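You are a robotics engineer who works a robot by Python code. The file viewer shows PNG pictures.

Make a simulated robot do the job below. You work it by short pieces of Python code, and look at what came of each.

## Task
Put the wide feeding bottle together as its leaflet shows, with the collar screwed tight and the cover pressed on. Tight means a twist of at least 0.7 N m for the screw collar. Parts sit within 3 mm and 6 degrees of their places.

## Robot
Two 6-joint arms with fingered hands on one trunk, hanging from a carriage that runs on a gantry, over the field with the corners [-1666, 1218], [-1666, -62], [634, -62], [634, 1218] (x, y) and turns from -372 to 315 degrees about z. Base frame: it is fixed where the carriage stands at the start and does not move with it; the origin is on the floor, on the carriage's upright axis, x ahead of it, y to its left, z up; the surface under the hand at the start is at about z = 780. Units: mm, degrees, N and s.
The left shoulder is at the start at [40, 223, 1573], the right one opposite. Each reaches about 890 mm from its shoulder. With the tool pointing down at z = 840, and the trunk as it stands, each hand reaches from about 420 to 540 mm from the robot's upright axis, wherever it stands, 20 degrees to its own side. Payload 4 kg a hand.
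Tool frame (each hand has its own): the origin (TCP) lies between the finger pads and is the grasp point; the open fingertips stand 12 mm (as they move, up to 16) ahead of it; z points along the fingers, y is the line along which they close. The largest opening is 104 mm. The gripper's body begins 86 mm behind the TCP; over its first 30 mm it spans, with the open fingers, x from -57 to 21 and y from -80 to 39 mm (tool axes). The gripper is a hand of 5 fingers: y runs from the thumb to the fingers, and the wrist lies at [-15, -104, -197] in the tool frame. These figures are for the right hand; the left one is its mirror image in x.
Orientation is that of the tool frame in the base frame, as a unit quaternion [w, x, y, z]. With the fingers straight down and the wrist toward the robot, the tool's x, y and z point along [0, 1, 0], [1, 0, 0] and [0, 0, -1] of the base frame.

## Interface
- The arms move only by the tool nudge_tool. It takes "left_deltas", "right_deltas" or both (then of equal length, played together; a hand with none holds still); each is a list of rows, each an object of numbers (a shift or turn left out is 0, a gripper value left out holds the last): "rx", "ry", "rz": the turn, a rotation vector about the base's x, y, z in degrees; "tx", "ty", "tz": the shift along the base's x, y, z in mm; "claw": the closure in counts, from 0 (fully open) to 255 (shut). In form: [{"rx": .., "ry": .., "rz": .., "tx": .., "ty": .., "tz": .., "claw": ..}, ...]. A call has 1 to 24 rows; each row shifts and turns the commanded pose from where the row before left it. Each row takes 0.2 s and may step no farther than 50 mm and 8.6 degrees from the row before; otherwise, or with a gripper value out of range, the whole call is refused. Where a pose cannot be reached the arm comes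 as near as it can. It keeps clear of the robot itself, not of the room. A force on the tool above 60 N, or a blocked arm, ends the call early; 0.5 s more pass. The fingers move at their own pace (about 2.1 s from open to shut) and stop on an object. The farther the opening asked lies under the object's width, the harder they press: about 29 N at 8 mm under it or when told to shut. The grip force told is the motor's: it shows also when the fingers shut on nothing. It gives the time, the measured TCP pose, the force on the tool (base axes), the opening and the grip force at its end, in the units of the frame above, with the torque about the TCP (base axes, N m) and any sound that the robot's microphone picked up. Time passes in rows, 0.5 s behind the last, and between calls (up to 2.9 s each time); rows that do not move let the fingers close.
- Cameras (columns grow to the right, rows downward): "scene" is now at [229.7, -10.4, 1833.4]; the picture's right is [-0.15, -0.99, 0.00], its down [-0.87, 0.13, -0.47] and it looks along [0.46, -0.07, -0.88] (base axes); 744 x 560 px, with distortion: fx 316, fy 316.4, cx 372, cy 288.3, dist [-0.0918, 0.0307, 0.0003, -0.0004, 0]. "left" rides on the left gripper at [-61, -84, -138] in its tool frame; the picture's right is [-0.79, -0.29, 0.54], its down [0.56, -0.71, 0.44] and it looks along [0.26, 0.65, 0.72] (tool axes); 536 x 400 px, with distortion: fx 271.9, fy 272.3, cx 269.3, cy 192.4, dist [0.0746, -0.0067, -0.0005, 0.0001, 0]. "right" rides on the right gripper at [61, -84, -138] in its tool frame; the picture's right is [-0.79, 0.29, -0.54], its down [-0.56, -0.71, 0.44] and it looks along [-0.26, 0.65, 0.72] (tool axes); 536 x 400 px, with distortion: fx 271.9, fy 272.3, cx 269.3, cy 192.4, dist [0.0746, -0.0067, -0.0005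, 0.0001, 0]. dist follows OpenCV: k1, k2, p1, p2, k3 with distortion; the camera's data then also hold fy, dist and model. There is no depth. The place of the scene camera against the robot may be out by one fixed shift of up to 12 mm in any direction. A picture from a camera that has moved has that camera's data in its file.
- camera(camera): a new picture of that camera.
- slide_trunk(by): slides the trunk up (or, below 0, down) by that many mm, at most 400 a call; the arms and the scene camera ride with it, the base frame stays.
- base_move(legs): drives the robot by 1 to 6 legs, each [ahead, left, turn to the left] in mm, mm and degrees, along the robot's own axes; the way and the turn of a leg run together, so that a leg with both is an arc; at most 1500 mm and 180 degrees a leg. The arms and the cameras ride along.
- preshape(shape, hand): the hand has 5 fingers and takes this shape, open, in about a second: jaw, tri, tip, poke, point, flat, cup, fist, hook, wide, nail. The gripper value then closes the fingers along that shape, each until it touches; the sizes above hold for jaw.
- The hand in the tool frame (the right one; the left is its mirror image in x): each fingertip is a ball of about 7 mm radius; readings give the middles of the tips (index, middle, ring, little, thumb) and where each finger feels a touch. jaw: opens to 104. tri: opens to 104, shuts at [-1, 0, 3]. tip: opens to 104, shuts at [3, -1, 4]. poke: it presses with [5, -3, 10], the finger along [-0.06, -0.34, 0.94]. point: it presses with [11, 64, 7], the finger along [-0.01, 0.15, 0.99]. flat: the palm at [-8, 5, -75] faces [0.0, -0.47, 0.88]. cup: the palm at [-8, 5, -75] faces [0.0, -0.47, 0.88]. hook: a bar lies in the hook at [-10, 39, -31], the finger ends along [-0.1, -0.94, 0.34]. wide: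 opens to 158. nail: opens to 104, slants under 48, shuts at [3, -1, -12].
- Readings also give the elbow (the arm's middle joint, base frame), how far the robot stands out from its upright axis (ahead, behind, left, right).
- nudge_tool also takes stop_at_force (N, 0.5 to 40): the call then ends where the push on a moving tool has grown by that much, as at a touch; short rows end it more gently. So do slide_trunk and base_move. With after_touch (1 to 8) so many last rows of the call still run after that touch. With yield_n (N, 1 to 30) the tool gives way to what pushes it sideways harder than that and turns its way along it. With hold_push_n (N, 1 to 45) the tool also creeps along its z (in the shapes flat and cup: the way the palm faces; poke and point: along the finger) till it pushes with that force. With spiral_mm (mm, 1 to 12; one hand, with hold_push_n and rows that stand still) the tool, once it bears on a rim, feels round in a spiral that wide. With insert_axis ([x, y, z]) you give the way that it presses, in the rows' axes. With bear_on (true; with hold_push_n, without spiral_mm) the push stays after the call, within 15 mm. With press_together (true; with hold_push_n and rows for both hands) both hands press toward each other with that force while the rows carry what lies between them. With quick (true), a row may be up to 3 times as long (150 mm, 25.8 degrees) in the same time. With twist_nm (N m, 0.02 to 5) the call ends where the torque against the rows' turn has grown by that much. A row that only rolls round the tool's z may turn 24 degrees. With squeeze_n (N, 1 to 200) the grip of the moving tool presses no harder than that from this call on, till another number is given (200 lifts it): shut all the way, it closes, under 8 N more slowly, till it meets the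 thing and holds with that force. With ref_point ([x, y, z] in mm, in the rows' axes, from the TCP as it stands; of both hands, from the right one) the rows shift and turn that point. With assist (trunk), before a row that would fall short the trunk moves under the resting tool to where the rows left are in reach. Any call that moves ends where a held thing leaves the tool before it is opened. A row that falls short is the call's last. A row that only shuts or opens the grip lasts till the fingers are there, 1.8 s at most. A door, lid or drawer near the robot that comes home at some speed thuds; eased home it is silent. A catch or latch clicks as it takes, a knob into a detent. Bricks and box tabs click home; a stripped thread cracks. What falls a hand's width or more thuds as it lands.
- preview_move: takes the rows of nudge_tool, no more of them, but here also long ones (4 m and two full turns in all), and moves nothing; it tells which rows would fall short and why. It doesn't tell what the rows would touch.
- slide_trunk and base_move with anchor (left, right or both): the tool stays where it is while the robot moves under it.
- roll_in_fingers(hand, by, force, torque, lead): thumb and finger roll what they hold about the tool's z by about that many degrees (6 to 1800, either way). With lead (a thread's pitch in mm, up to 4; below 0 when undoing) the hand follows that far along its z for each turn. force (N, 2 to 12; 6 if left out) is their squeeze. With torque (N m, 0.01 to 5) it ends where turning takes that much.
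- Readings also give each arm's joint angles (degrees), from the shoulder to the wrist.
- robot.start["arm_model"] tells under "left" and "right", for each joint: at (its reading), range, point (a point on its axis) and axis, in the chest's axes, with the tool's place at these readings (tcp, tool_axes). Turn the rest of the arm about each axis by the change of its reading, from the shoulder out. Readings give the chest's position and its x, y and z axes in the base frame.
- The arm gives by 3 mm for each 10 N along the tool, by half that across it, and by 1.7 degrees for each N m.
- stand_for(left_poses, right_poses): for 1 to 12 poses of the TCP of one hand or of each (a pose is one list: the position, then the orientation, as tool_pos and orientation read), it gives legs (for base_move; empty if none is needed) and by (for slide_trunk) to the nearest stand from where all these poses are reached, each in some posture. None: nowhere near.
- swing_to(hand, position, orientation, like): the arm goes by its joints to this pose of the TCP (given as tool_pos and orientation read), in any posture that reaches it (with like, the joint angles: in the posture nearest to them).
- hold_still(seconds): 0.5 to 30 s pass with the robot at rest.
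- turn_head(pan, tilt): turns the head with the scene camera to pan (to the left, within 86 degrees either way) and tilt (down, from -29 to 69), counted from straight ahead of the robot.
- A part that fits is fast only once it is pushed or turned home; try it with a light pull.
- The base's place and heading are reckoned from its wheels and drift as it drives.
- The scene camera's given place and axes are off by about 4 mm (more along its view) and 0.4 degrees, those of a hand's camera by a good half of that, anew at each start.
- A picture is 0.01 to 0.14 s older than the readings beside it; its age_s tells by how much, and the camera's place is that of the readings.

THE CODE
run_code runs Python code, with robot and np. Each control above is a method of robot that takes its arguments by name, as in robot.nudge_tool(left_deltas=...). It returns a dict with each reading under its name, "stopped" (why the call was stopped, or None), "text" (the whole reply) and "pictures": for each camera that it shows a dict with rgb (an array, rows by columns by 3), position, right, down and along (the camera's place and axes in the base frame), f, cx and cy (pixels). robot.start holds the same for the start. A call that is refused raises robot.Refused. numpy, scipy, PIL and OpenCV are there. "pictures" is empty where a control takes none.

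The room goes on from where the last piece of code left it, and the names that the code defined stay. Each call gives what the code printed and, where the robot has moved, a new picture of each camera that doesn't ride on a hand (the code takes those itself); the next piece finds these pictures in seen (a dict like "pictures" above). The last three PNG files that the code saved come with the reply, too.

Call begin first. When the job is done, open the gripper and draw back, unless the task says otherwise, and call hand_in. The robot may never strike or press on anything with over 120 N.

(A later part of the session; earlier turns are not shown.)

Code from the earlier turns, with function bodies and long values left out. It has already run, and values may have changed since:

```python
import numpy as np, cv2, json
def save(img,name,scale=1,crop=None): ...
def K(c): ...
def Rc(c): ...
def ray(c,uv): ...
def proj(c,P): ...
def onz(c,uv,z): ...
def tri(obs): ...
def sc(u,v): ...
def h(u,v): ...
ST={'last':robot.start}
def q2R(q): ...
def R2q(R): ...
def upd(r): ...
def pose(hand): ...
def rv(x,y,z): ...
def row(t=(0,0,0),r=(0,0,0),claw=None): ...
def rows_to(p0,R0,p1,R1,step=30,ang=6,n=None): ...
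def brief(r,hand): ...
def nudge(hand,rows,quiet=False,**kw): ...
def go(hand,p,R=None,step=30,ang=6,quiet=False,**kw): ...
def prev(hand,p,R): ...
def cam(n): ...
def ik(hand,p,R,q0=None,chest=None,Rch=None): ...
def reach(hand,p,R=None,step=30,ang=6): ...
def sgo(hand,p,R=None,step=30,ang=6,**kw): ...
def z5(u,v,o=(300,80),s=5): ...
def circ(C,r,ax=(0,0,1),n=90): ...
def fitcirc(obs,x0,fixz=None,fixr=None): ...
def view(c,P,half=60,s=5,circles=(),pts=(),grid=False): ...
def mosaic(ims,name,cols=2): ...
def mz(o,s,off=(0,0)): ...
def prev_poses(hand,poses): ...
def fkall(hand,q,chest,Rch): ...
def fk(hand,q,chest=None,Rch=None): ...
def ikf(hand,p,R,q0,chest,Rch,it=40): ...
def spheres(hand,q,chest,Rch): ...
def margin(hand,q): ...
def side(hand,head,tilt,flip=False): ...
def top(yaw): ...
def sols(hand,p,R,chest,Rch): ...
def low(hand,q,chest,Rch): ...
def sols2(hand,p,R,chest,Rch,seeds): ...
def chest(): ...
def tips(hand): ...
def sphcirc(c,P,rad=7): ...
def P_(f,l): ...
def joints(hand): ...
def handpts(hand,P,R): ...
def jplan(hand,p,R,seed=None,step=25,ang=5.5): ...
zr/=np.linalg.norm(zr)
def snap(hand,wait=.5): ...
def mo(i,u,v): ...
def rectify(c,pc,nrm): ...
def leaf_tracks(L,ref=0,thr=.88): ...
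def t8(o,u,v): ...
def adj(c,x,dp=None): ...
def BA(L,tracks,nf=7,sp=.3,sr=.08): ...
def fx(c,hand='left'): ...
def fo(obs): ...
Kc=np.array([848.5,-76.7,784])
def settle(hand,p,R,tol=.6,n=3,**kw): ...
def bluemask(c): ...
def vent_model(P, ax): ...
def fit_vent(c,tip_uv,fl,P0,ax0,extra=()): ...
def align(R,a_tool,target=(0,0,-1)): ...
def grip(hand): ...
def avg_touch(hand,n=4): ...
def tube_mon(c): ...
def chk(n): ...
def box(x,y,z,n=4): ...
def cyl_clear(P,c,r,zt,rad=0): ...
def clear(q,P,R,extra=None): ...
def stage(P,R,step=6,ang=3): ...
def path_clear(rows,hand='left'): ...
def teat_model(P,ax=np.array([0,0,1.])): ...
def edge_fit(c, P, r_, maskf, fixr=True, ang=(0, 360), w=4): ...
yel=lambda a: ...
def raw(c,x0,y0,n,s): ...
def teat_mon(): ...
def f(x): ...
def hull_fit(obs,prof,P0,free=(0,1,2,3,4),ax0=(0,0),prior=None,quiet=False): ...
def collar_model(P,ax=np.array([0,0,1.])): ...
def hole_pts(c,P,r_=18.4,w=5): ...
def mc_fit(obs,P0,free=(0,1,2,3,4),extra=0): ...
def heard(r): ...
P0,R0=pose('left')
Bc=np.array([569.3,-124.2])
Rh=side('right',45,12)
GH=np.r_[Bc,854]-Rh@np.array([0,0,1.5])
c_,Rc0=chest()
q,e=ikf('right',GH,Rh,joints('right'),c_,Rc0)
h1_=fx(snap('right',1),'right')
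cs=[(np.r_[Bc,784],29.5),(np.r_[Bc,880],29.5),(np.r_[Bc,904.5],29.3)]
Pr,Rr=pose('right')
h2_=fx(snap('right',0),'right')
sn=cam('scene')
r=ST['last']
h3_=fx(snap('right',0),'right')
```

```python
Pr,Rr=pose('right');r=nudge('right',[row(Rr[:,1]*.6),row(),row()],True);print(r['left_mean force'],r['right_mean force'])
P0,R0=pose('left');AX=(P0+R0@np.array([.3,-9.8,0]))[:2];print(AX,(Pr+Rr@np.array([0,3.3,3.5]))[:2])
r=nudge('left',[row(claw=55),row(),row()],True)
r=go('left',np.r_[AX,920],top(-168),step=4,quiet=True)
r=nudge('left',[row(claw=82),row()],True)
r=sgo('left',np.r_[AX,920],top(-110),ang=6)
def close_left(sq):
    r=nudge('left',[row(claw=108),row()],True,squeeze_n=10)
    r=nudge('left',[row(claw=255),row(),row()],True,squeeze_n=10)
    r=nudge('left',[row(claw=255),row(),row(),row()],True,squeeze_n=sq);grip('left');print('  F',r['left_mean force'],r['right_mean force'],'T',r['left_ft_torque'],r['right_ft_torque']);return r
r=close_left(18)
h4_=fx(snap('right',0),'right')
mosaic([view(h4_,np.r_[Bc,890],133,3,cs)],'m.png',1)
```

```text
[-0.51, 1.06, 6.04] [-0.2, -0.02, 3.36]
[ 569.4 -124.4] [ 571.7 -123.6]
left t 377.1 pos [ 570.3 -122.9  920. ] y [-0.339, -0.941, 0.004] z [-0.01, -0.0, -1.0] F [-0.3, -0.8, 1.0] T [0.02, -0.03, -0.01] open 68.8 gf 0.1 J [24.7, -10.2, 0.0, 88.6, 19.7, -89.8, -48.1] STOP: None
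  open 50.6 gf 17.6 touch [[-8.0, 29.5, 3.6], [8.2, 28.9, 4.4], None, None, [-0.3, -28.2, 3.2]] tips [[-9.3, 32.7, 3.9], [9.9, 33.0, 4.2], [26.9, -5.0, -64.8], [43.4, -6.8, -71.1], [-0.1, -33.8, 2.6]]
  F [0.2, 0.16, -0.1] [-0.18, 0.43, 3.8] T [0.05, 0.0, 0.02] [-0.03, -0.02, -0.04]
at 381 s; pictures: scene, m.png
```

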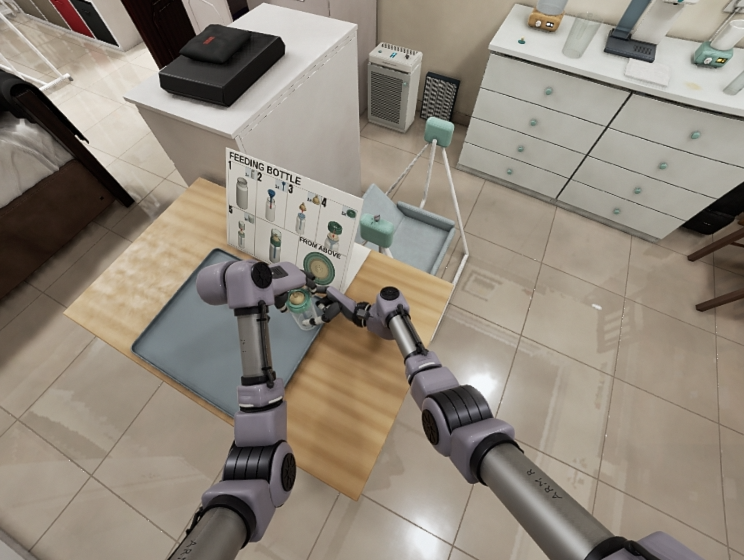

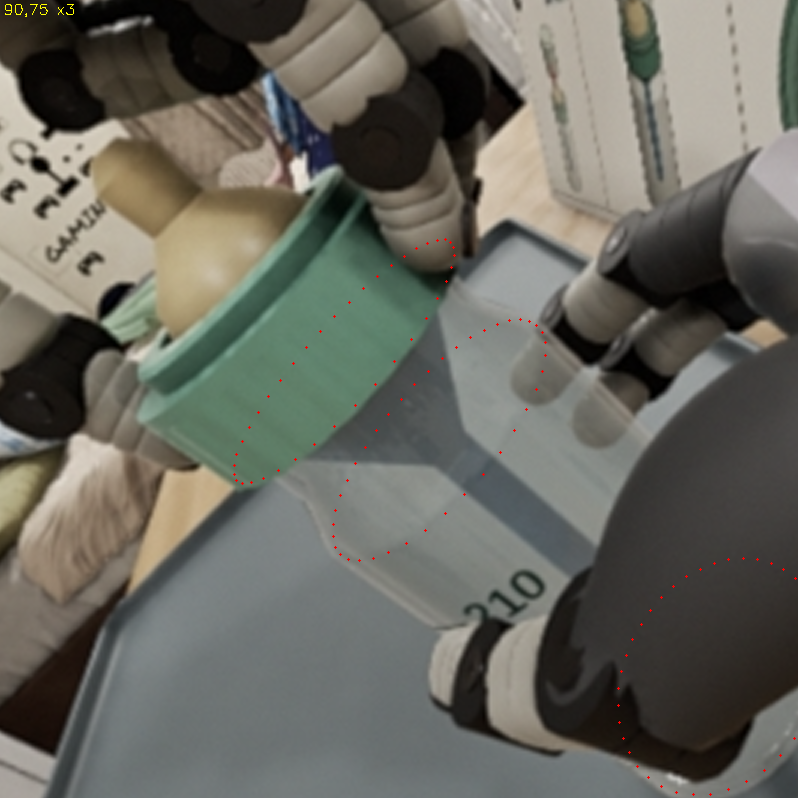

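```python
TURN=[0]
def yaw_now(): R=pose('left')[1];return np.degrees(np.arctan2(R[1,1],R[0,1]))
def wrap(a): return (a+180)%360-180
def stroke(n=4,deg=15,lim=.35,push=5,rate=3):
    for k in range(n):
        y0=yaw_now();m=int(round(deg/rate))
        r=upd(robot.nudge_tool(left_deltas=[row(r=(0,0,-deg/m))]*m,hold_push_n=push,twist_nm=lim))
        TURN[0]+=-wrap(yaw_now()-y0)
        print(round(TURN[0]),'yaw',round(yaw_now()),'pos',r['left_tool_pos'],'F',r['left_force'],'T',r['left_ft_torque'],'| R',r['right_force'],r['right_ft_torque'],r['stopped'] or '',[l for l in r['text'].split('\n') if 'heard' in l or 'short' in l])
        if r['stopped'] or abs(r['left_ft_torque'][2])>lim: return False
    return True
ok=stroke()
h5_=fx(snap('right',.5),'right');grip('left');grip('right')
mosaic([raw(h4_,90,75,266,3),raw(h5_,90,75,266,3)],'m.png')
```

```text
15 yaw -125 pos [571.1, -124.4, 919.0] F [-0.1, 2.4, 5.3] T [0.09, -0.02, 0.06] | R [0.5, -0.6, 2.8] [-0.01, -0.01, -0.07]  []
30 yaw -140 pos [571.1, -124.4, 919.0] F [1.7, 0.6, 3.0] T [0.06, -0.01, 0.05] | R [-1.4, -0.2, 3.5] [0.02, 0.0, -0.09]  []
45 yaw -155 pos [571.2, -124.5, 918.8] F [1.9, 1.1, 3.2] T [0.06, -0.08, 0.06] | R [-1.2, -1.4, 4.0] [-0.01, -0.02, -0.07]  []
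60 yaw -170 pos [571.3, -124.9, 918.6] F [1.0, 2.1, 3.8] T [0.03, -0.07, 0.05] | R [-0.5, -1.3, 3.3] [-0.07, -0.04, -0.08]  []
  open 50.6 gf 17.8 touch [[-7.4, 28.2, 4.4], [7.9, 28.8, 3.1], None, None, [-0.3, -28.2, 2.8]] tips [[-7.5, 32.5, 3.9], [9.5, 32.9, 3.1], [26.9, -5.0, -64.8], [43.4, -6.8, -71.1], [-0.1, -33.8, 2.6]]
  open 47.3 gf 29.4 touch [[8.5, 31.8, 3.6], [-10.1, 31.8, 3.6], None, None, [0.7, -26.2, 3.2]] tips [[9.8, 35.6, 3.8], [-9.8, 36.7, 3.9], [-27.4, -3.5, -65.5], [-43.0, -6.4, -69.5], [0.3, -30.3, 2.8]]
at 387 s; pictures: scene, m.png
```

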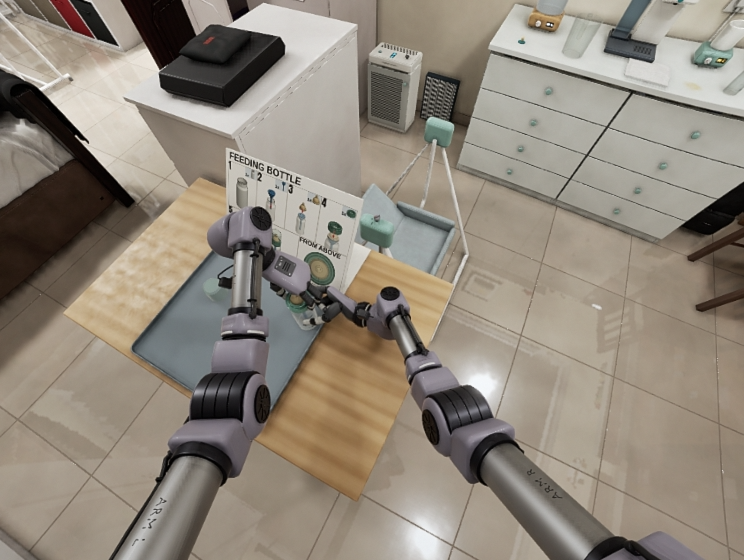

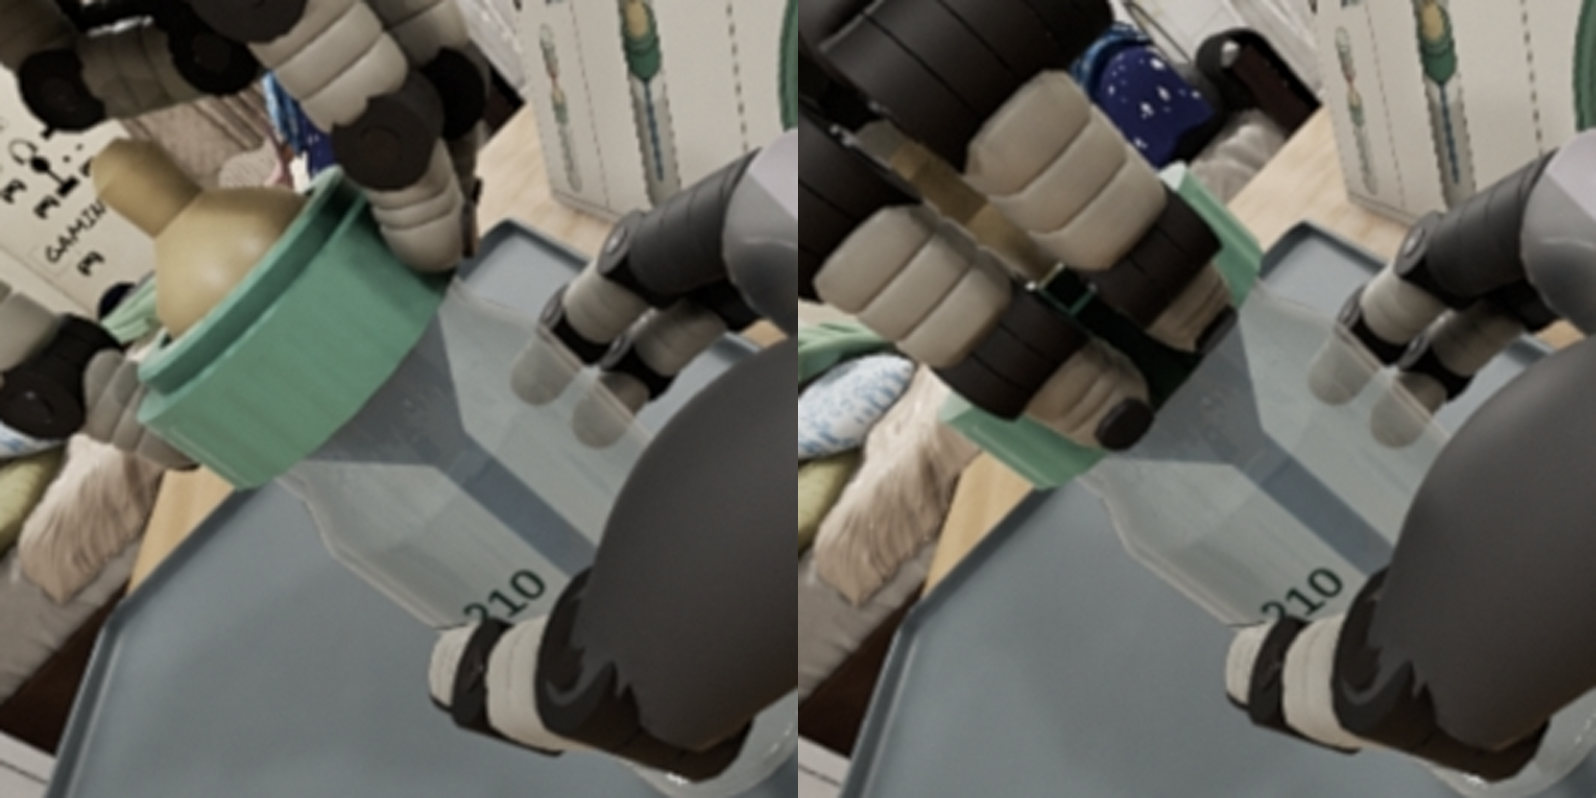

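```python
AX=np.array([570.3,-123.8])
def regrip(sq=18,yaw=-110):
    r=nudge('left',[row(claw=82),row(),row()],True)
    r=sgo('left',np.r_[AX,920-TURN[0]/360*3.5],top(yaw),ang=6,quiet=True)
    upd(robot.hold_still(seconds=.5))
    return close_left(sq)
for k in range(3):
    regrip()
    h=fx(snap('right',0),'right')
    ok=stroke()
    if not ok: break
h6_=fx(snap('right',.5),'right')
mosaic([raw(h4_,90,75,266,3),raw(h,90,75,266,3)],'m.png')
```

```text
open 50.3 gf 18.0 touch [[-6.5, 27.6, 4.2], [10.0, 28.5, 4.1], None, None, [-0.2, -28.3, 3.1]] tips [[-7.7, 32.6, 3.4], [9.6, 33.7, 3.1], [26.8, -5.6, -65.0], [43.0, -6.1, -70.1], [0.4, -34.4, 2.7]]
  F [-0.3, 0.44, -0.16] [0.72, -0.43, 3.0] T [-0.01, 0.04, -0.04] [0.03, -0.01, 0.04]
75 yaw -125 pos [569.7, -123.3, 916.4] F [-0.8, 0.8, 5.4] T [0.04, 0.02, 0.05] | R [-0.2, -0.9, 1.2] [-0.02, -0.03, -0.06]  []
90 yaw -140 pos [570.0, -123.2, 916.3] F [-0.8, 2.3, 6.2] T [0.01, -0.01, 0.07] | R [0.9, -3.5, 0.6] [-0.02, -0.08, -0.1]  []
105 yaw -155 pos [569.6, -122.5, 917.0] F [1.1, 3.2, 2.8] T [0.01, 0.01, 0.07] | R [0.5, -2.7, 1.1] [0.01, -0.02, -0.04]  []
120 yaw -170 pos [569.5, -123.1, 914.9] F [0.5, 4.2, 3.6] T [0.04, 0.01, 0.06] | R [-0.9, -2.9, 1.9] [0.01, 0.08, -0.1]  []
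  open 50.3 gf 18.5 touch [[-6.3, 27.0, 4.3], [10.4, 27.6, 4.5], None, None, [-0.1, -29.4, 2.8]] tips [[-8.5, 32.4, 3.9], [10.0, 32.9, 3.8], [26.8, -4.3, -64.4], [42.9, -8.5, -70.6], [0.9, -35.1, 3.0]]
  F [-0.15, 0.3, 0.32] [0.72, -0.55, 0.31] T [0.05, 0.0, -0.04] [0.0, 0.04, 0.01]
134 yaw -125 pos [567.7, -125.3, 916.9] F [0.3, 2.0, 5.1] T [-0.03, 0.0, 0.12] | R [0.7, -0.3, 0.9] [-0.03, -0.04, -0.04]  []
149 yaw -140 pos [568.7, -125.1, 916.3] F [-0.8, 2.1, 4.7] T [0.04, 0.04, 0.06] | R [1.5, -3.4, 0.7] [0.03, 0.03, -0.05]  []
165 yaw -155 pos [568.6, -124.6, 916.0] F [-0.4, 2.9, 5.4] T [-0.07, 0.04, 0.07] | R [0.1, -3.0, -0.4] [0.01, 0.04, -0.06]  []
180 yaw -170 pos [568.7, -124.0, 915.6] F [-0.6, 3.4, 4.0] T [0.02, 0.01, 0.08] | R [1.3, -2.9, 0.4] [0.09, 0.05, -0.08]  []
  open 49.6 gf 18.4 touch [[-8.5, 27.7, 4.0], [8.1, 28.2, 3.7], None, None, [0.1, -29.3, 3.1]] tips [[-7.1, 32.5, 3.7], [9.8, 32.0, 3.2], [26.9, -3.3, -65.0], [42.6, -7.8, -71.7], [-0.2, -34.5, 2.7]]
  F [0.01, 0.28, 0.0] [-0.11, -0.15, 0.68] T [0.04, 0.0, 0.05] [0.0, -0.01, -0.05]
195 yaw -125 pos [570.4, -126.0, 915.8] F [-1.0, 1.3, 3.7] T [0.04, -0.01, 0.03] | R [0.9, -0.6, 0.3] [0.0, 0.04, -0.02]  []
210 yaw -140 pos [570.6, -126.1, 915.4] F [-1.0, 2.1, 5.9] T [0.05, 0.0, 0.06] | R [1.0, -1.0, -0.5] [0.03, 0.0, -0.08]  []
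225 yaw -155 pos [571.1, -125.3, 915.5] F [-1.2, 1.9, 5.9] T [0.01, -0.01, 0.03] | R [1.6, -1.0, 0.2] [0.01, -0.01, -0.07]  []
239 yaw -169 pos [571.0, -124.2, 916.0] F [-1.4, 0.3, 4.4] T [0.01, -0.01, 0.07] | R [0.7, 0.3, -0.5] [0.0, 0.0, -0.08]  []
at 433 s; pictures: scene, m.png
```

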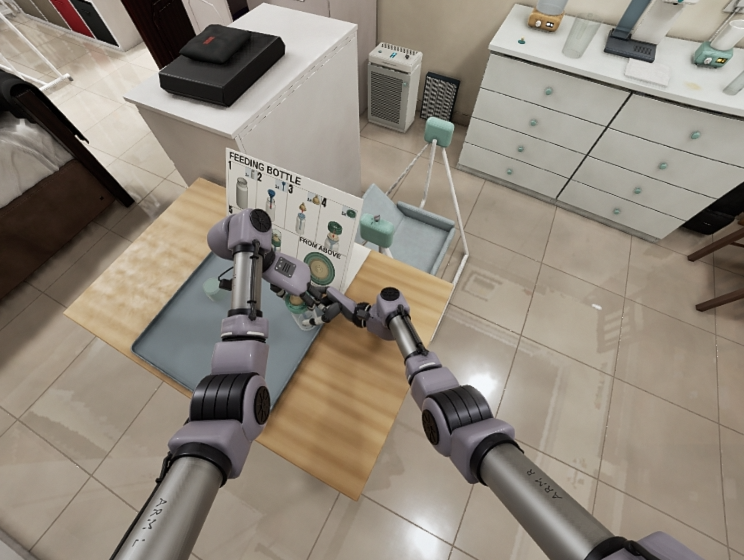

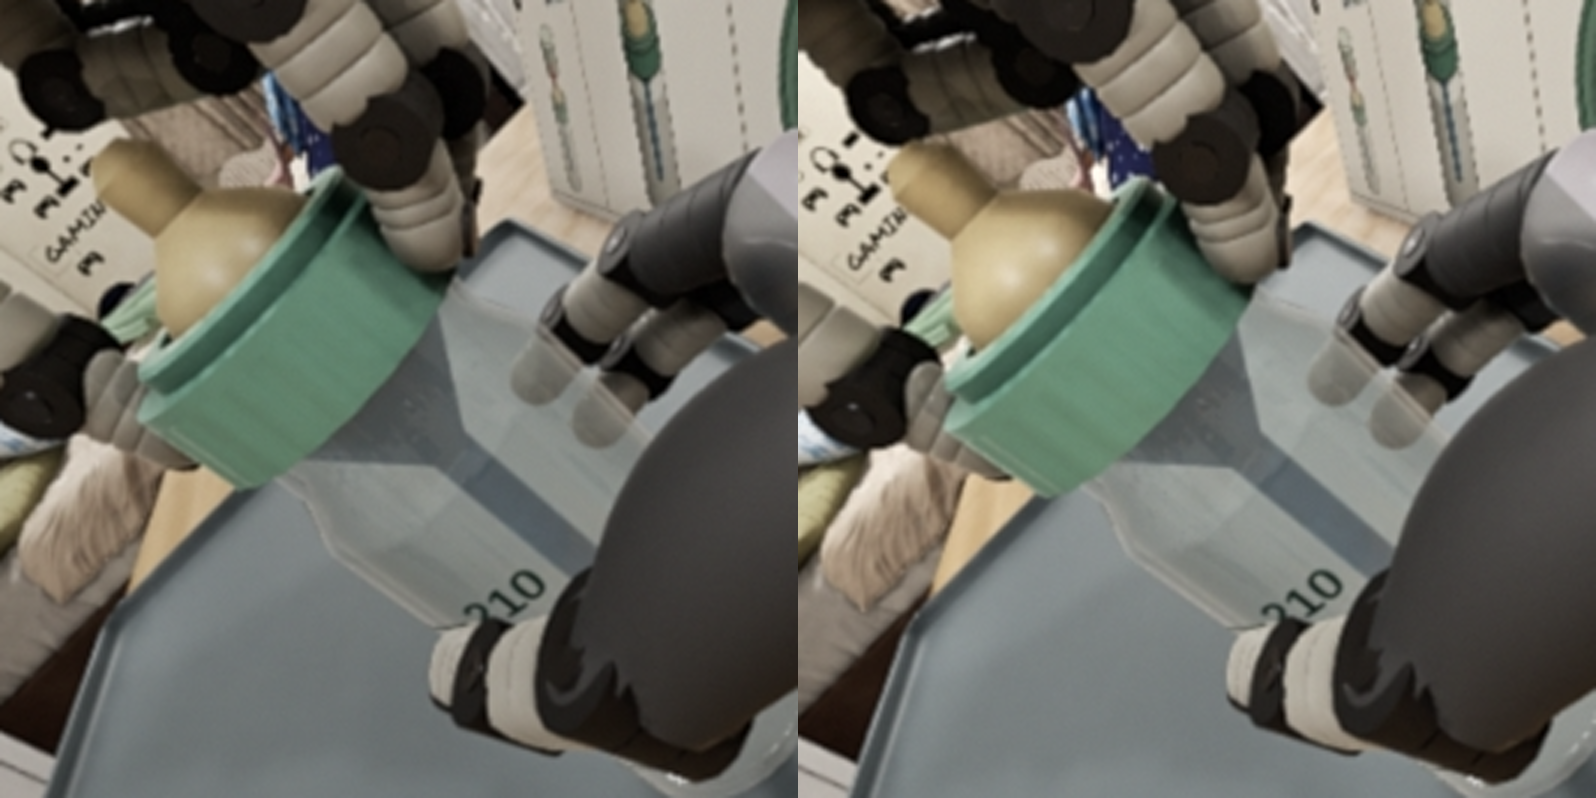

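```python
def regrip(sq=18,yaw=-110):
    r=nudge('left',[row(claw=82),row(),row()],True)
    r=sgo('left',np.r_[AX,919.8-min(TURN[0],400)/360*4.5],top(yaw),ang=6,quiet=True)
    upd(robot.hold_still(seconds=.5))
    return close_left(sq)
for k in range(3):
    regrip()
    h=fx(snap('right',0),'right')
    ok=stroke(rate=2.5)
    if not ok: break
h6_=fx(snap('right',.5),'right');grip('left');grip('right')
mosaic([raw(h,90,75,266,3),raw(h6_,90,75,266,3)],'m.png')
```

```text
open 49.6 gf 17.6 touch [[-6.0, 28.2, 4.1], [9.4, 28.1, 4.5], None, None, [-0.6, -30.2, 2.9]] tips [[-7.5, 32.3, 4.4], [10.3, 32.7, 4.3], [26.7, -4.2, -65.9], [43.0, -6.6, -70.1], [-0.2, -34.2, 2.7]]
  F [-0.91, -0.1, 0.33] [0.6, -0.02, 0.26] T [-0.01, 0.03, -0.04] [-0.04, 0.02, 0.04]
254 yaw -125 pos [569.4, -123.7, 913.9] F [-0.7, -0.3, 5.0] T [-0.02, 0.0, 0.05] | R [0.5, -0.1, 0.3] [-0.01, 0.02, -0.08]  []
269 yaw -140 pos [570.6, -123.8, 911.8] F [-1.8, 2.3, 5.6] T [0.05, -0.02, 0.09] | R [0.7, -1.1, 0.0] [0.04, 0.0, -0.1]  []
284 yaw -155 pos [570.9, -123.4, 911.5] F [-1.4, 2.2, 6.1] T [0.03, 0.04, 0.04] | R [1.3, -1.8, 0.2] [-0.01, 0.01, -0.05]  []
299 yaw -170 pos [569.9, -123.5, 910.7] F [-1.1, 2.5, 5.8] T [0.04, 0.02, 0.08] | R [0.7, -2.4, -0.6] [0.05, -0.02, -0.08]  []
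  open 49.5 gf 18.3 touch [[-5.8, 27.9, 3.9], [10.4, 28.3, 4.2], None, None, [-0.2, -29.0, 2.8]] tips [[-8.4, 31.3, 3.8], [9.6, 33.3, 3.9], [26.8, -4.8, -66.4], [42.9, -8.2, -69.5], [0.4, -33.6, 2.9]]
  F [-0.65, -0.01, -0.11] [0.62, -0.17, 0.38] T [-0.02, 0.0, -0.04] [0.02, 0.01, 0.01]
313 yaw -125 pos [570.0, -123.7, 915.8] F [-0.4, 1.5, 5.6] T [0.03, -0.04, 0.04] | R [0.9, -0.9, 0.6] [-0.02, 0.01, -0.09]  []
329 yaw -140 pos [570.0, -123.4, 915.5] F [-1.2, 2.3, 6.8] T [-0.02, 0.01, 0.06] | R [0.5, -1.1, -0.1] [0.04, 0.02, -0.09]  []
344 yaw -155 pos [569.7, -123.2, 914.8] F [-0.5, 1.5, 4.5] T [-0.05, 0.02, 0.08] | R [0.0, -1.2, -0.5] [-0.02, -0.01, -0.05]  []
358 yaw -170 pos [570.2, -123.6, 914.7] F [-0.5, 2.5, 4.1] T [0.03, 0.06, 0.06] | R [0.6, -1.7, 0.5] [0.03, 0.03, -0.1]  []
  open 50.0 gf 18.2 touch [[-8.0, 28.5, 4.1], [9.7, 27.5, 4.0], None, None, [1.1, -28.7, 2.6]] tips [[-7.5, 32.8, 3.6], [9.6, 33.5, 4.4], [26.2, -5.0, -66.1], [42.7, -8.0, -70.0], [-0.6, -33.8, 3.2]]
  F [-0.3, 0.5, -0.24] [0.4, -0.67, 0.47] T [0.04, 0.0, -0.02] [0.02, 0.01, 0.03]
373 yaw -125 pos [570.8, -125.6, 910.1] F [-0.6, 1.0, 3.7] T [0.01, -0.05, 0.07] | R [0.7, -1.0, 0.8] [-0.01, -0.04, -0.05]  []
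388 yaw -140 pos [570.7, -125.2, 909.7] F [-2.0, 1.8, 4.1] T [0.01, 0.02, 0.07] | R [0.2, -0.9, 0.6] [0.06, 0.06, -0.06]  []
403 yaw -155 pos [571.3, -125.0, 909.5] F [-1.6, 3.2, 6.6] T [-0.02, 0.06, 0.04] | R [1.9, -2.5, 1.4] [0.07, 0.05, -0.03]  []
418 yaw -170 pos [571.1, -124.9, 909.5] F [-1.9, 3.3, 3.8] T [0.02, 0.07, 0.05] | R [1.4, -2.8, -0.2] [0.03, 0.01, -0.09]  []
  open 49.1 gf 17.9 touch [[-7.1, 28.7, 4.0], [10.1, 29.0, 4.5], None, None, [1.7, -29.1, 2.9]] tips [[-8.4, 32.3, 5.0], [10.6, 32.9, 3.4], [26.2, -5.0, -66.1], [42.7, -8.0, -70.0], [0.1, -34.2, 3.5]]
  open 46.8 gf 28.7 touch [[8.2, 31.8, 4.3], [-9.1, 31.8, 3.6], None, None, [0.5, -27.0, 3.3]] tips [[8.7, 35.5, 3.9], [-9.8, 36.7, 3.9], [-27.4, -3.5, -65.5], [-43.0, -6.4, -69.5], [0.3, -30.3, 2.8]]
at 484 s; pictures: scene, m.png
```

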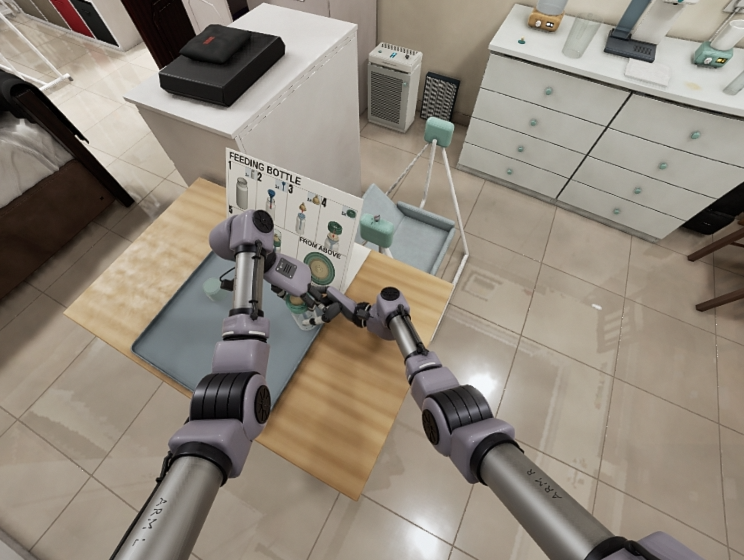

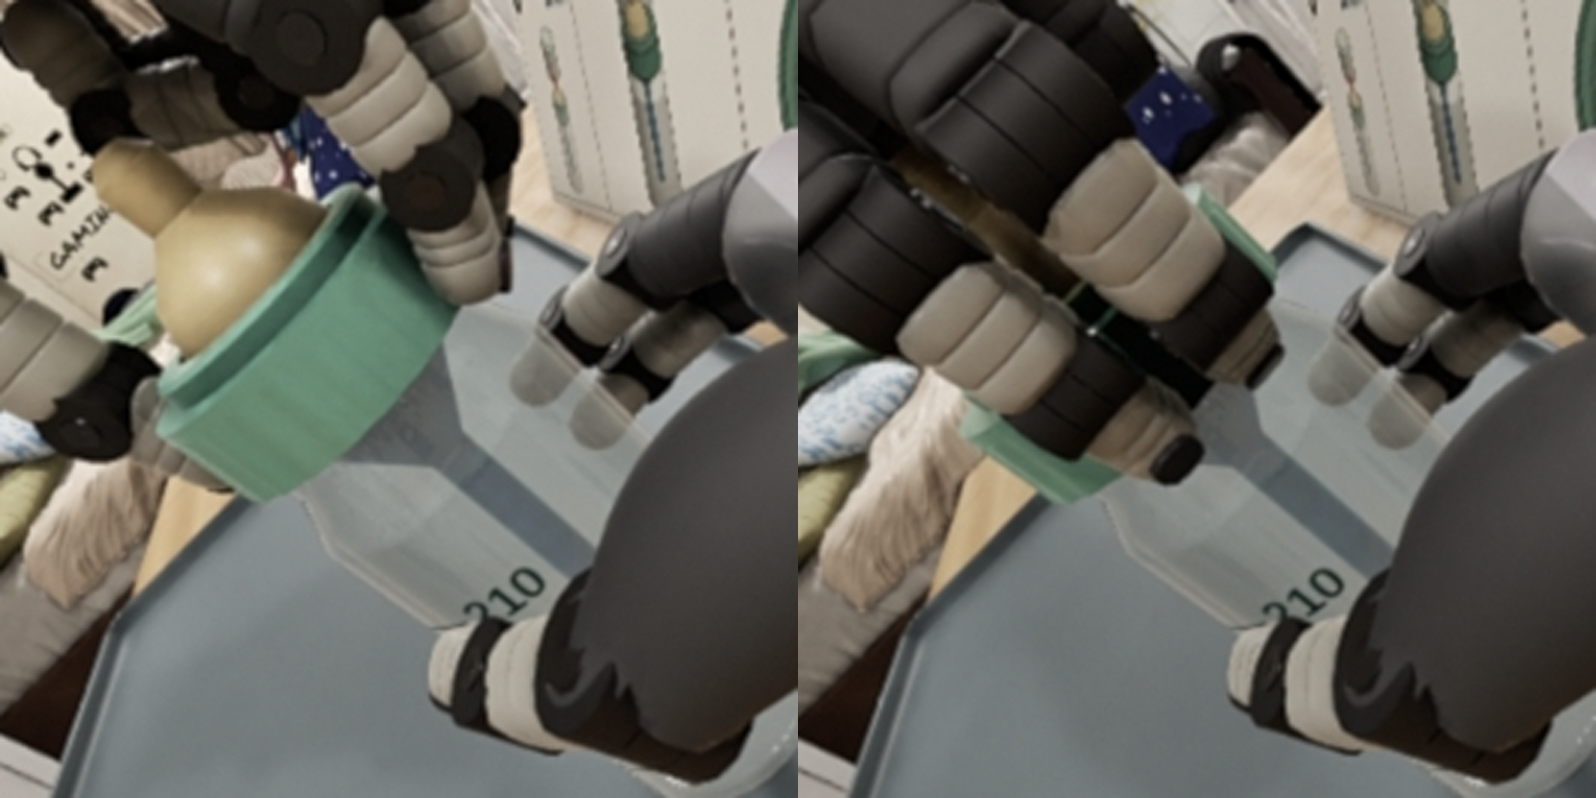

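```python
def regrip(sq=18,yaw=-110,z=None):
    r=nudge('left',[row(claw=82),row(),row()],True);upd(robot.hold_still(seconds=.5))
    if z is None: z=919.8-min(TURN[0],500)/360*4.8
    r=sgo('left',np.r_[AX,z],top(yaw),ang=6,quiet=True)
    upd(robot.hold_still(seconds=.6))
    e=np.r_[AX,z]-pose('left')[0]
    if np.abs(e).max()>1.6: nudge('left',[row(e*.8),row(),row()],True)
    return close_left(sq)
for k in range(3):
    regrip(sq=22)
    h=fx(snap('right',0),'right')
    ok=stroke(rate=2.5)
    if not ok: break
h6_=fx(snap('right',.5),'right');grip('left');grip('right')
mosaic([raw(h,90,75,266,3),raw(h6_,90,75,266,3)],'m.png')
```

```text
open 47.6 gf 22.1 touch [[-6.9, 29.5, 4.0], [9.8, 27.9, 4.4], None, None, [0.3, -29.4, 2.8]] tips [[-9.2, 32.0, 4.2], [9.5, 33.4, 3.6], [26.9, -4.0, -65.5], [43.1, -6.4, -69.4], [0.2, -33.1, 2.7]]
  F [-0.41, 0.48, 0.09] [0.22, -0.82, 0.39] T [0.01, 0.02, 0.04] [0.05, -0.01, 0.02]
433 yaw -125 pos [569.5, -124.9, 912.4] F [-0.2, 1.8, 4.4] T [0.04, 0.0, 0.08] | R [-0.1, -0.5, 0.4] [0.02, 0.03, -0.05]  []
448 yaw -140 pos [569.4, -124.5, 912.2] F [-0.1, 0.6, 3.8] T [0.04, -0.01, 0.05] | R [0.8, -1.8, 0.2] [-0.01, -0.02, -0.06]  []
463 yaw -155 pos [569.9, -124.7, 912.0] F [-1.0, 1.8, 5.8] T [-0.02, 0.0, 0.07] | R [1.0, -1.9, 0.1] [-0.02, -0.03, -0.04]  []
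478 yaw -170 pos [570.9, -122.6, 912.0] F [-0.5, 0.9, 4.7] T [-0.02, -0.01, 0.08] | R [0.4, -1.5, 0.6] [-0.01, 0.01, -0.05]  []
  open 47.3 gf 21.7 touch [[-7.6, 29.5, 4.5], [9.5, 28.0, 4.0], None, None, [1.0, -28.3, 3.0]] tips [[-7.5, 32.5, 3.7], [10.1, 31.7, 3.9], [26.8, -4.3, -65.0], [42.6, -6.0, -70.6], [0.6, -34.3, 3.3]]
  F [-0.39, 0.22, 0.08] [0.35, -0.44, 1.07] T [0.02, 0.01, 0.04] [0.0, -0.03, -0.06]
493 yaw -125 pos [571.1, -123.5, 912.7] F [-0.7, 2.1, 5.8] T [-0.02, 0.05, 0.06] | R [0.8, -1.3, 1.5] [0.0, -0.01, -0.11]  []
508 yaw -140 pos [571.1, -123.9, 912.7] F [-1.0, 2.5, 4.4] T [0.05, -0.04, 0.1] | R [0.3, -1.3, 0.6] [0.05, 0.02, -0.08]  []
522 yaw -155 pos [571.6, -124.0, 912.4] F [-1.2, 1.3, 5.2] T [-0.01, 0.04, 0.3] | R [0.0, -2.1, 0.6] [-0.04, -0.04, -0.3]  []
537 yaw -169 pos [571.5, -126.2, 910.6] F [-2.3, 0.1, 2.9] T [0.0, 0.0, 0.62] | R [0.8, -0.1, 1.6] [0.0, -0.01, -0.63]  []
  open 47.2 gf 21.5 touch [[-7.1, 29.6, 4.0], [9.1, 27.7, 3.6], None, None, [0.2, -28.8, 2.9]] tips [[-7.5, 32.5, 3.7], [10.1, 31.7, 3.9], [26.8, -4.3, -65.0], [42.6, -6.0, -70.6], [-0.5, -34.7, 3.2]]
  open 45.7 gf 29.3 touch [[8.2, 31.3, 3.9], [-9.3, 31.0, 4.1], None, None, [0.1, -26.9, 2.3]] tips [[8.7, 35.5, 3.9], [-10.0, 35.0, 4.0], [-27.4, -3.5, -65.5], [-43.0, -6.4, -69.5], [0.0, -31.7, 3.1]]
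at 520 s; pictures: scene, m.png
```

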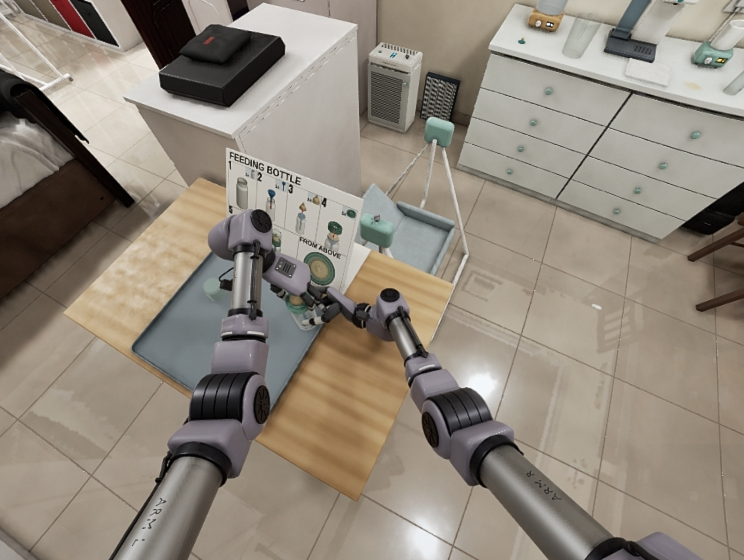

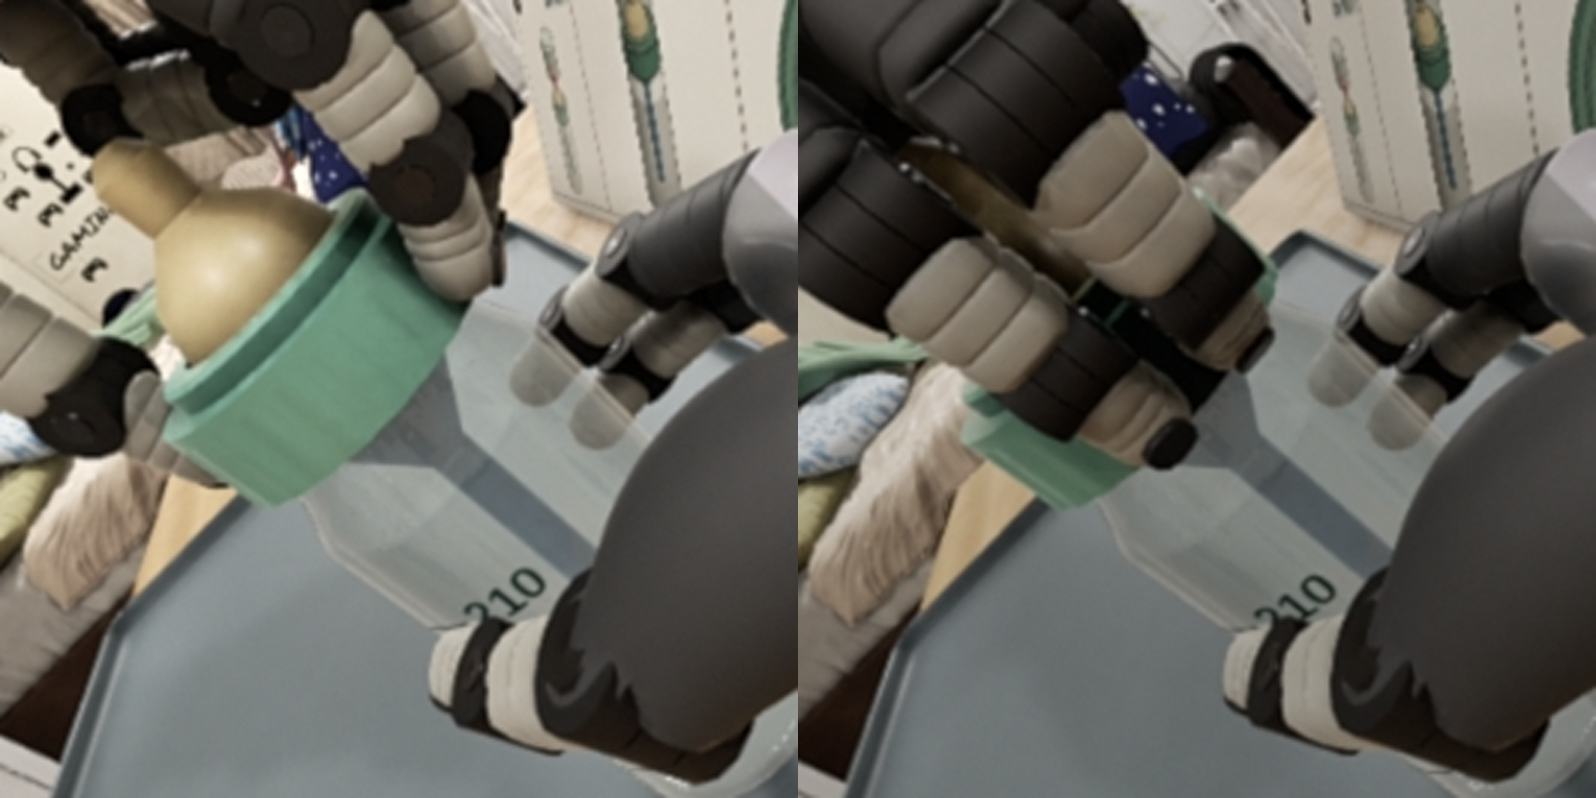

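```python
r=nudge('left',[row(r=(0,0,1.5))]*2+[row()],True);print(r['left_ft_torque'])
regrip(sq=200,yaw=-120,z=912.5)
ha=fx(snap('right',0),'right')
for k in range(14):
    r=upd(robot.nudge_tool(left_deltas=[row(r=(0,0,-1.5))]*2+[row()],hold_push_n=4))
    Ts=[(r['left_ft_torque'][2],-r['right_ft_torque'][2])]
    print(k,round(yaw_now(),1),r['left_tool_pos'],'F',r['left_force'],'T',Ts,r['stopped'] or '',[l for l in r['text'].split('\n') if 'heard' in l or 'short' in l])
    if np.mean(Ts)>=.9 or r['stopped']: break
for k in range(3):
    r=upd(robot.hold_still(seconds=.5));print(r['left_ft_torque'],r['right_ft_torque'])
hb=fx(snap('right',0),'right');grip('left');grip('right')
mosaic([raw(ha,90,75,266,3),raw(hb,90,75,266,3)],'m.png')
```

```text
[0.01, 0.08, 0.42]
  open 45.0 gf 29.7 touch [[-7.4, 30.3, 4.8], [8.8, 28.7, 4.4], None, None, [0.0, -27.3, 3.1]] tips [[-9.4, 33.9, 4.1], [9.9, 33.0, 4.2], [27.3, -3.0, -66.4], [42.5, -6.9, -70.8], [0.7, -32.2, 3.9]]
  F [-0.06, -0.69, 0.2] [-0.04, 0.15, 0.67] T [-0.01, 0.0, 0.06] [-0.04, 0.0, -0.05]
0 -123.7 [571.7, -122.6, 911.1] F [1.7, -0.6, 3.7] T [(0.27, 0.25)]  []
1 -126.5 [574.1, -124.6, 911.8] F [1.7, -1.0, 2.8] T [(0.41, 0.36)]  []
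2 -129.0 [574.2, -124.2, 911.8] F [2.2, -3.4, 4.5] T [(0.61, 0.58)]  []
3 -131.8 [573.9, -124.2, 911.8] F [1.3, -2.0, 2.8] T [(0.67, 0.6)]  []
4 -134.8 [574.1, -124.1, 911.8] F [0.2, -1.0, 4.4] T [(0.79, 0.79)]  []
5 -137.4 [574.3, -124.7, 911.7] F [1.2, -1.9, 4.6] T [(0.8, 0.76)]  []
6 -140.3 [574.2, -125.0, 911.6] F [1.6, -3.4, 2.4] T [(0.92, 0.9)]  []
[0.02, 0.01, 1.0] [-0.09, 0.0, -0.87]
[0.02, -0.02, 0.96] [-0.07, 0.05, -0.89]
[-0.01, 0.02, 0.93] [-0.1, 0.04, -0.87]
  open 45.2 gf 28.9 touch [[-9.1, 29.9, 4.6], [7.8, 29.2, 4.2], None, None, [0.0, -27.6, 3.1]] tips [[-9.4, 33.9, 4.1], [10.4, 32.9, 3.9], [27.3, -3.0, -66.4], [42.5, -6.9, -70.8], [-0.5, -32.2, 3.0]]
  open 44.7 gf 29.3 touch [[8.7, 31.1, 3.1], [-10.0, 29.8, 4.0], None, None, [0.3, -29.6, 1.9]] tips [[9.5, 35.0, 4.7], [-9.9, 34.1, 3.1], [-27.4, -3.5, -65.5], [-43.0, -6.4, -69.5], [-0.2, -31.8, 2.8]]
at 542 s; pictures: scene, m.png
```

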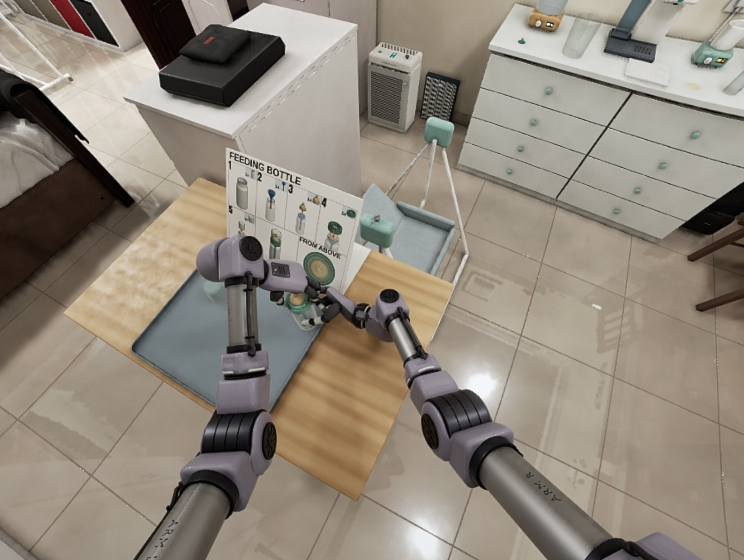

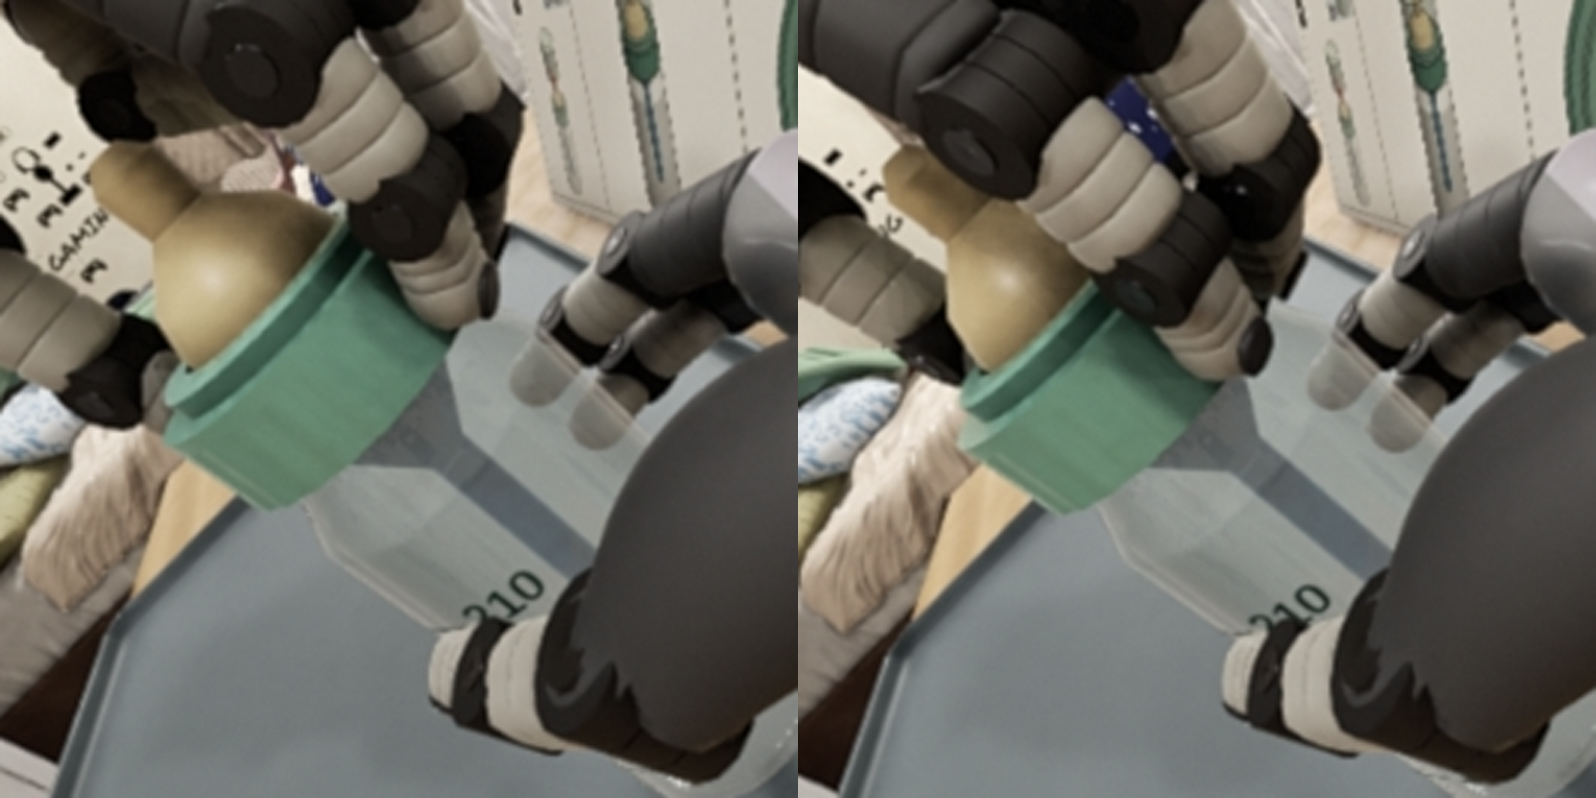

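```python
r=nudge('left',[row(r=(0,0,1.5))]*5+[row()],True);print(r['left_ft_torque'],r['right_ft_torque'])
r=nudge('left',[row(claw=70),row(),row()],True);heard(r)
r=nudge('left',[row((0,0,10))]*8)
m1=fx(snap('left',1));hc=fx(snap('right',0),'right')
sgo('left',[640,-100,1000],top(-115),quiet=True);m2=fx(snap('left',1))
sgo('left',[790,-20,930],top(-55),quiet=True);m3=fx(snap('left',1))
sgo('left',np.r_[Kc[:2],880],top(-50),step=20);m4=fx(snap('left',1))
kprof=[(0,28.3),(46,28.3),(50.5,21.8)]
def cover_model(P,ax=np.array([0,0,1.])): return [(P+ax*h_,r_,ax) for h_,r_ in kprof]
mosaic([view(m3,Kc+[0,0,25],50,8),view(m4,Kc+[0,0,25],80,5)],'m.png')
mosaic([view(m1,np.r_[AX,915],80,5),view(m2,np.r_[AX,915],80,5)],'m2.png')
```

```text
[-0.02, 0.0, 0.44] [-0.02, 0.13, -0.49]
[]
left t 548.4 pos [ 572.4 -122.   988.6] y [-0.706, -0.708, 0.001] z [-0.002, 0.001, -1.0] F [0.2, -0.1, 0.0] T [0.0, 0.05, 0.01] open 73.8 gf 0.1 J [35.2, -7.3, 0.0, 86.3, 31.7, -109.0, -62.1] STOP: None
left t 556.7 pos [850.  -76.9 879.4] y [0.64, -0.769, 0.002] z [-0.002, -0.005, -1.0] F [-0.5, -0.7, 0.5] T [0.0, 0.0, -0.01] open 73.8 gf 0.0 J [39.8, 9.4, 0.0, 50.7, 8.4, -53.9, -1.5] STOP: None
at 558 s; pictures: scene, m.png, m2.png
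```

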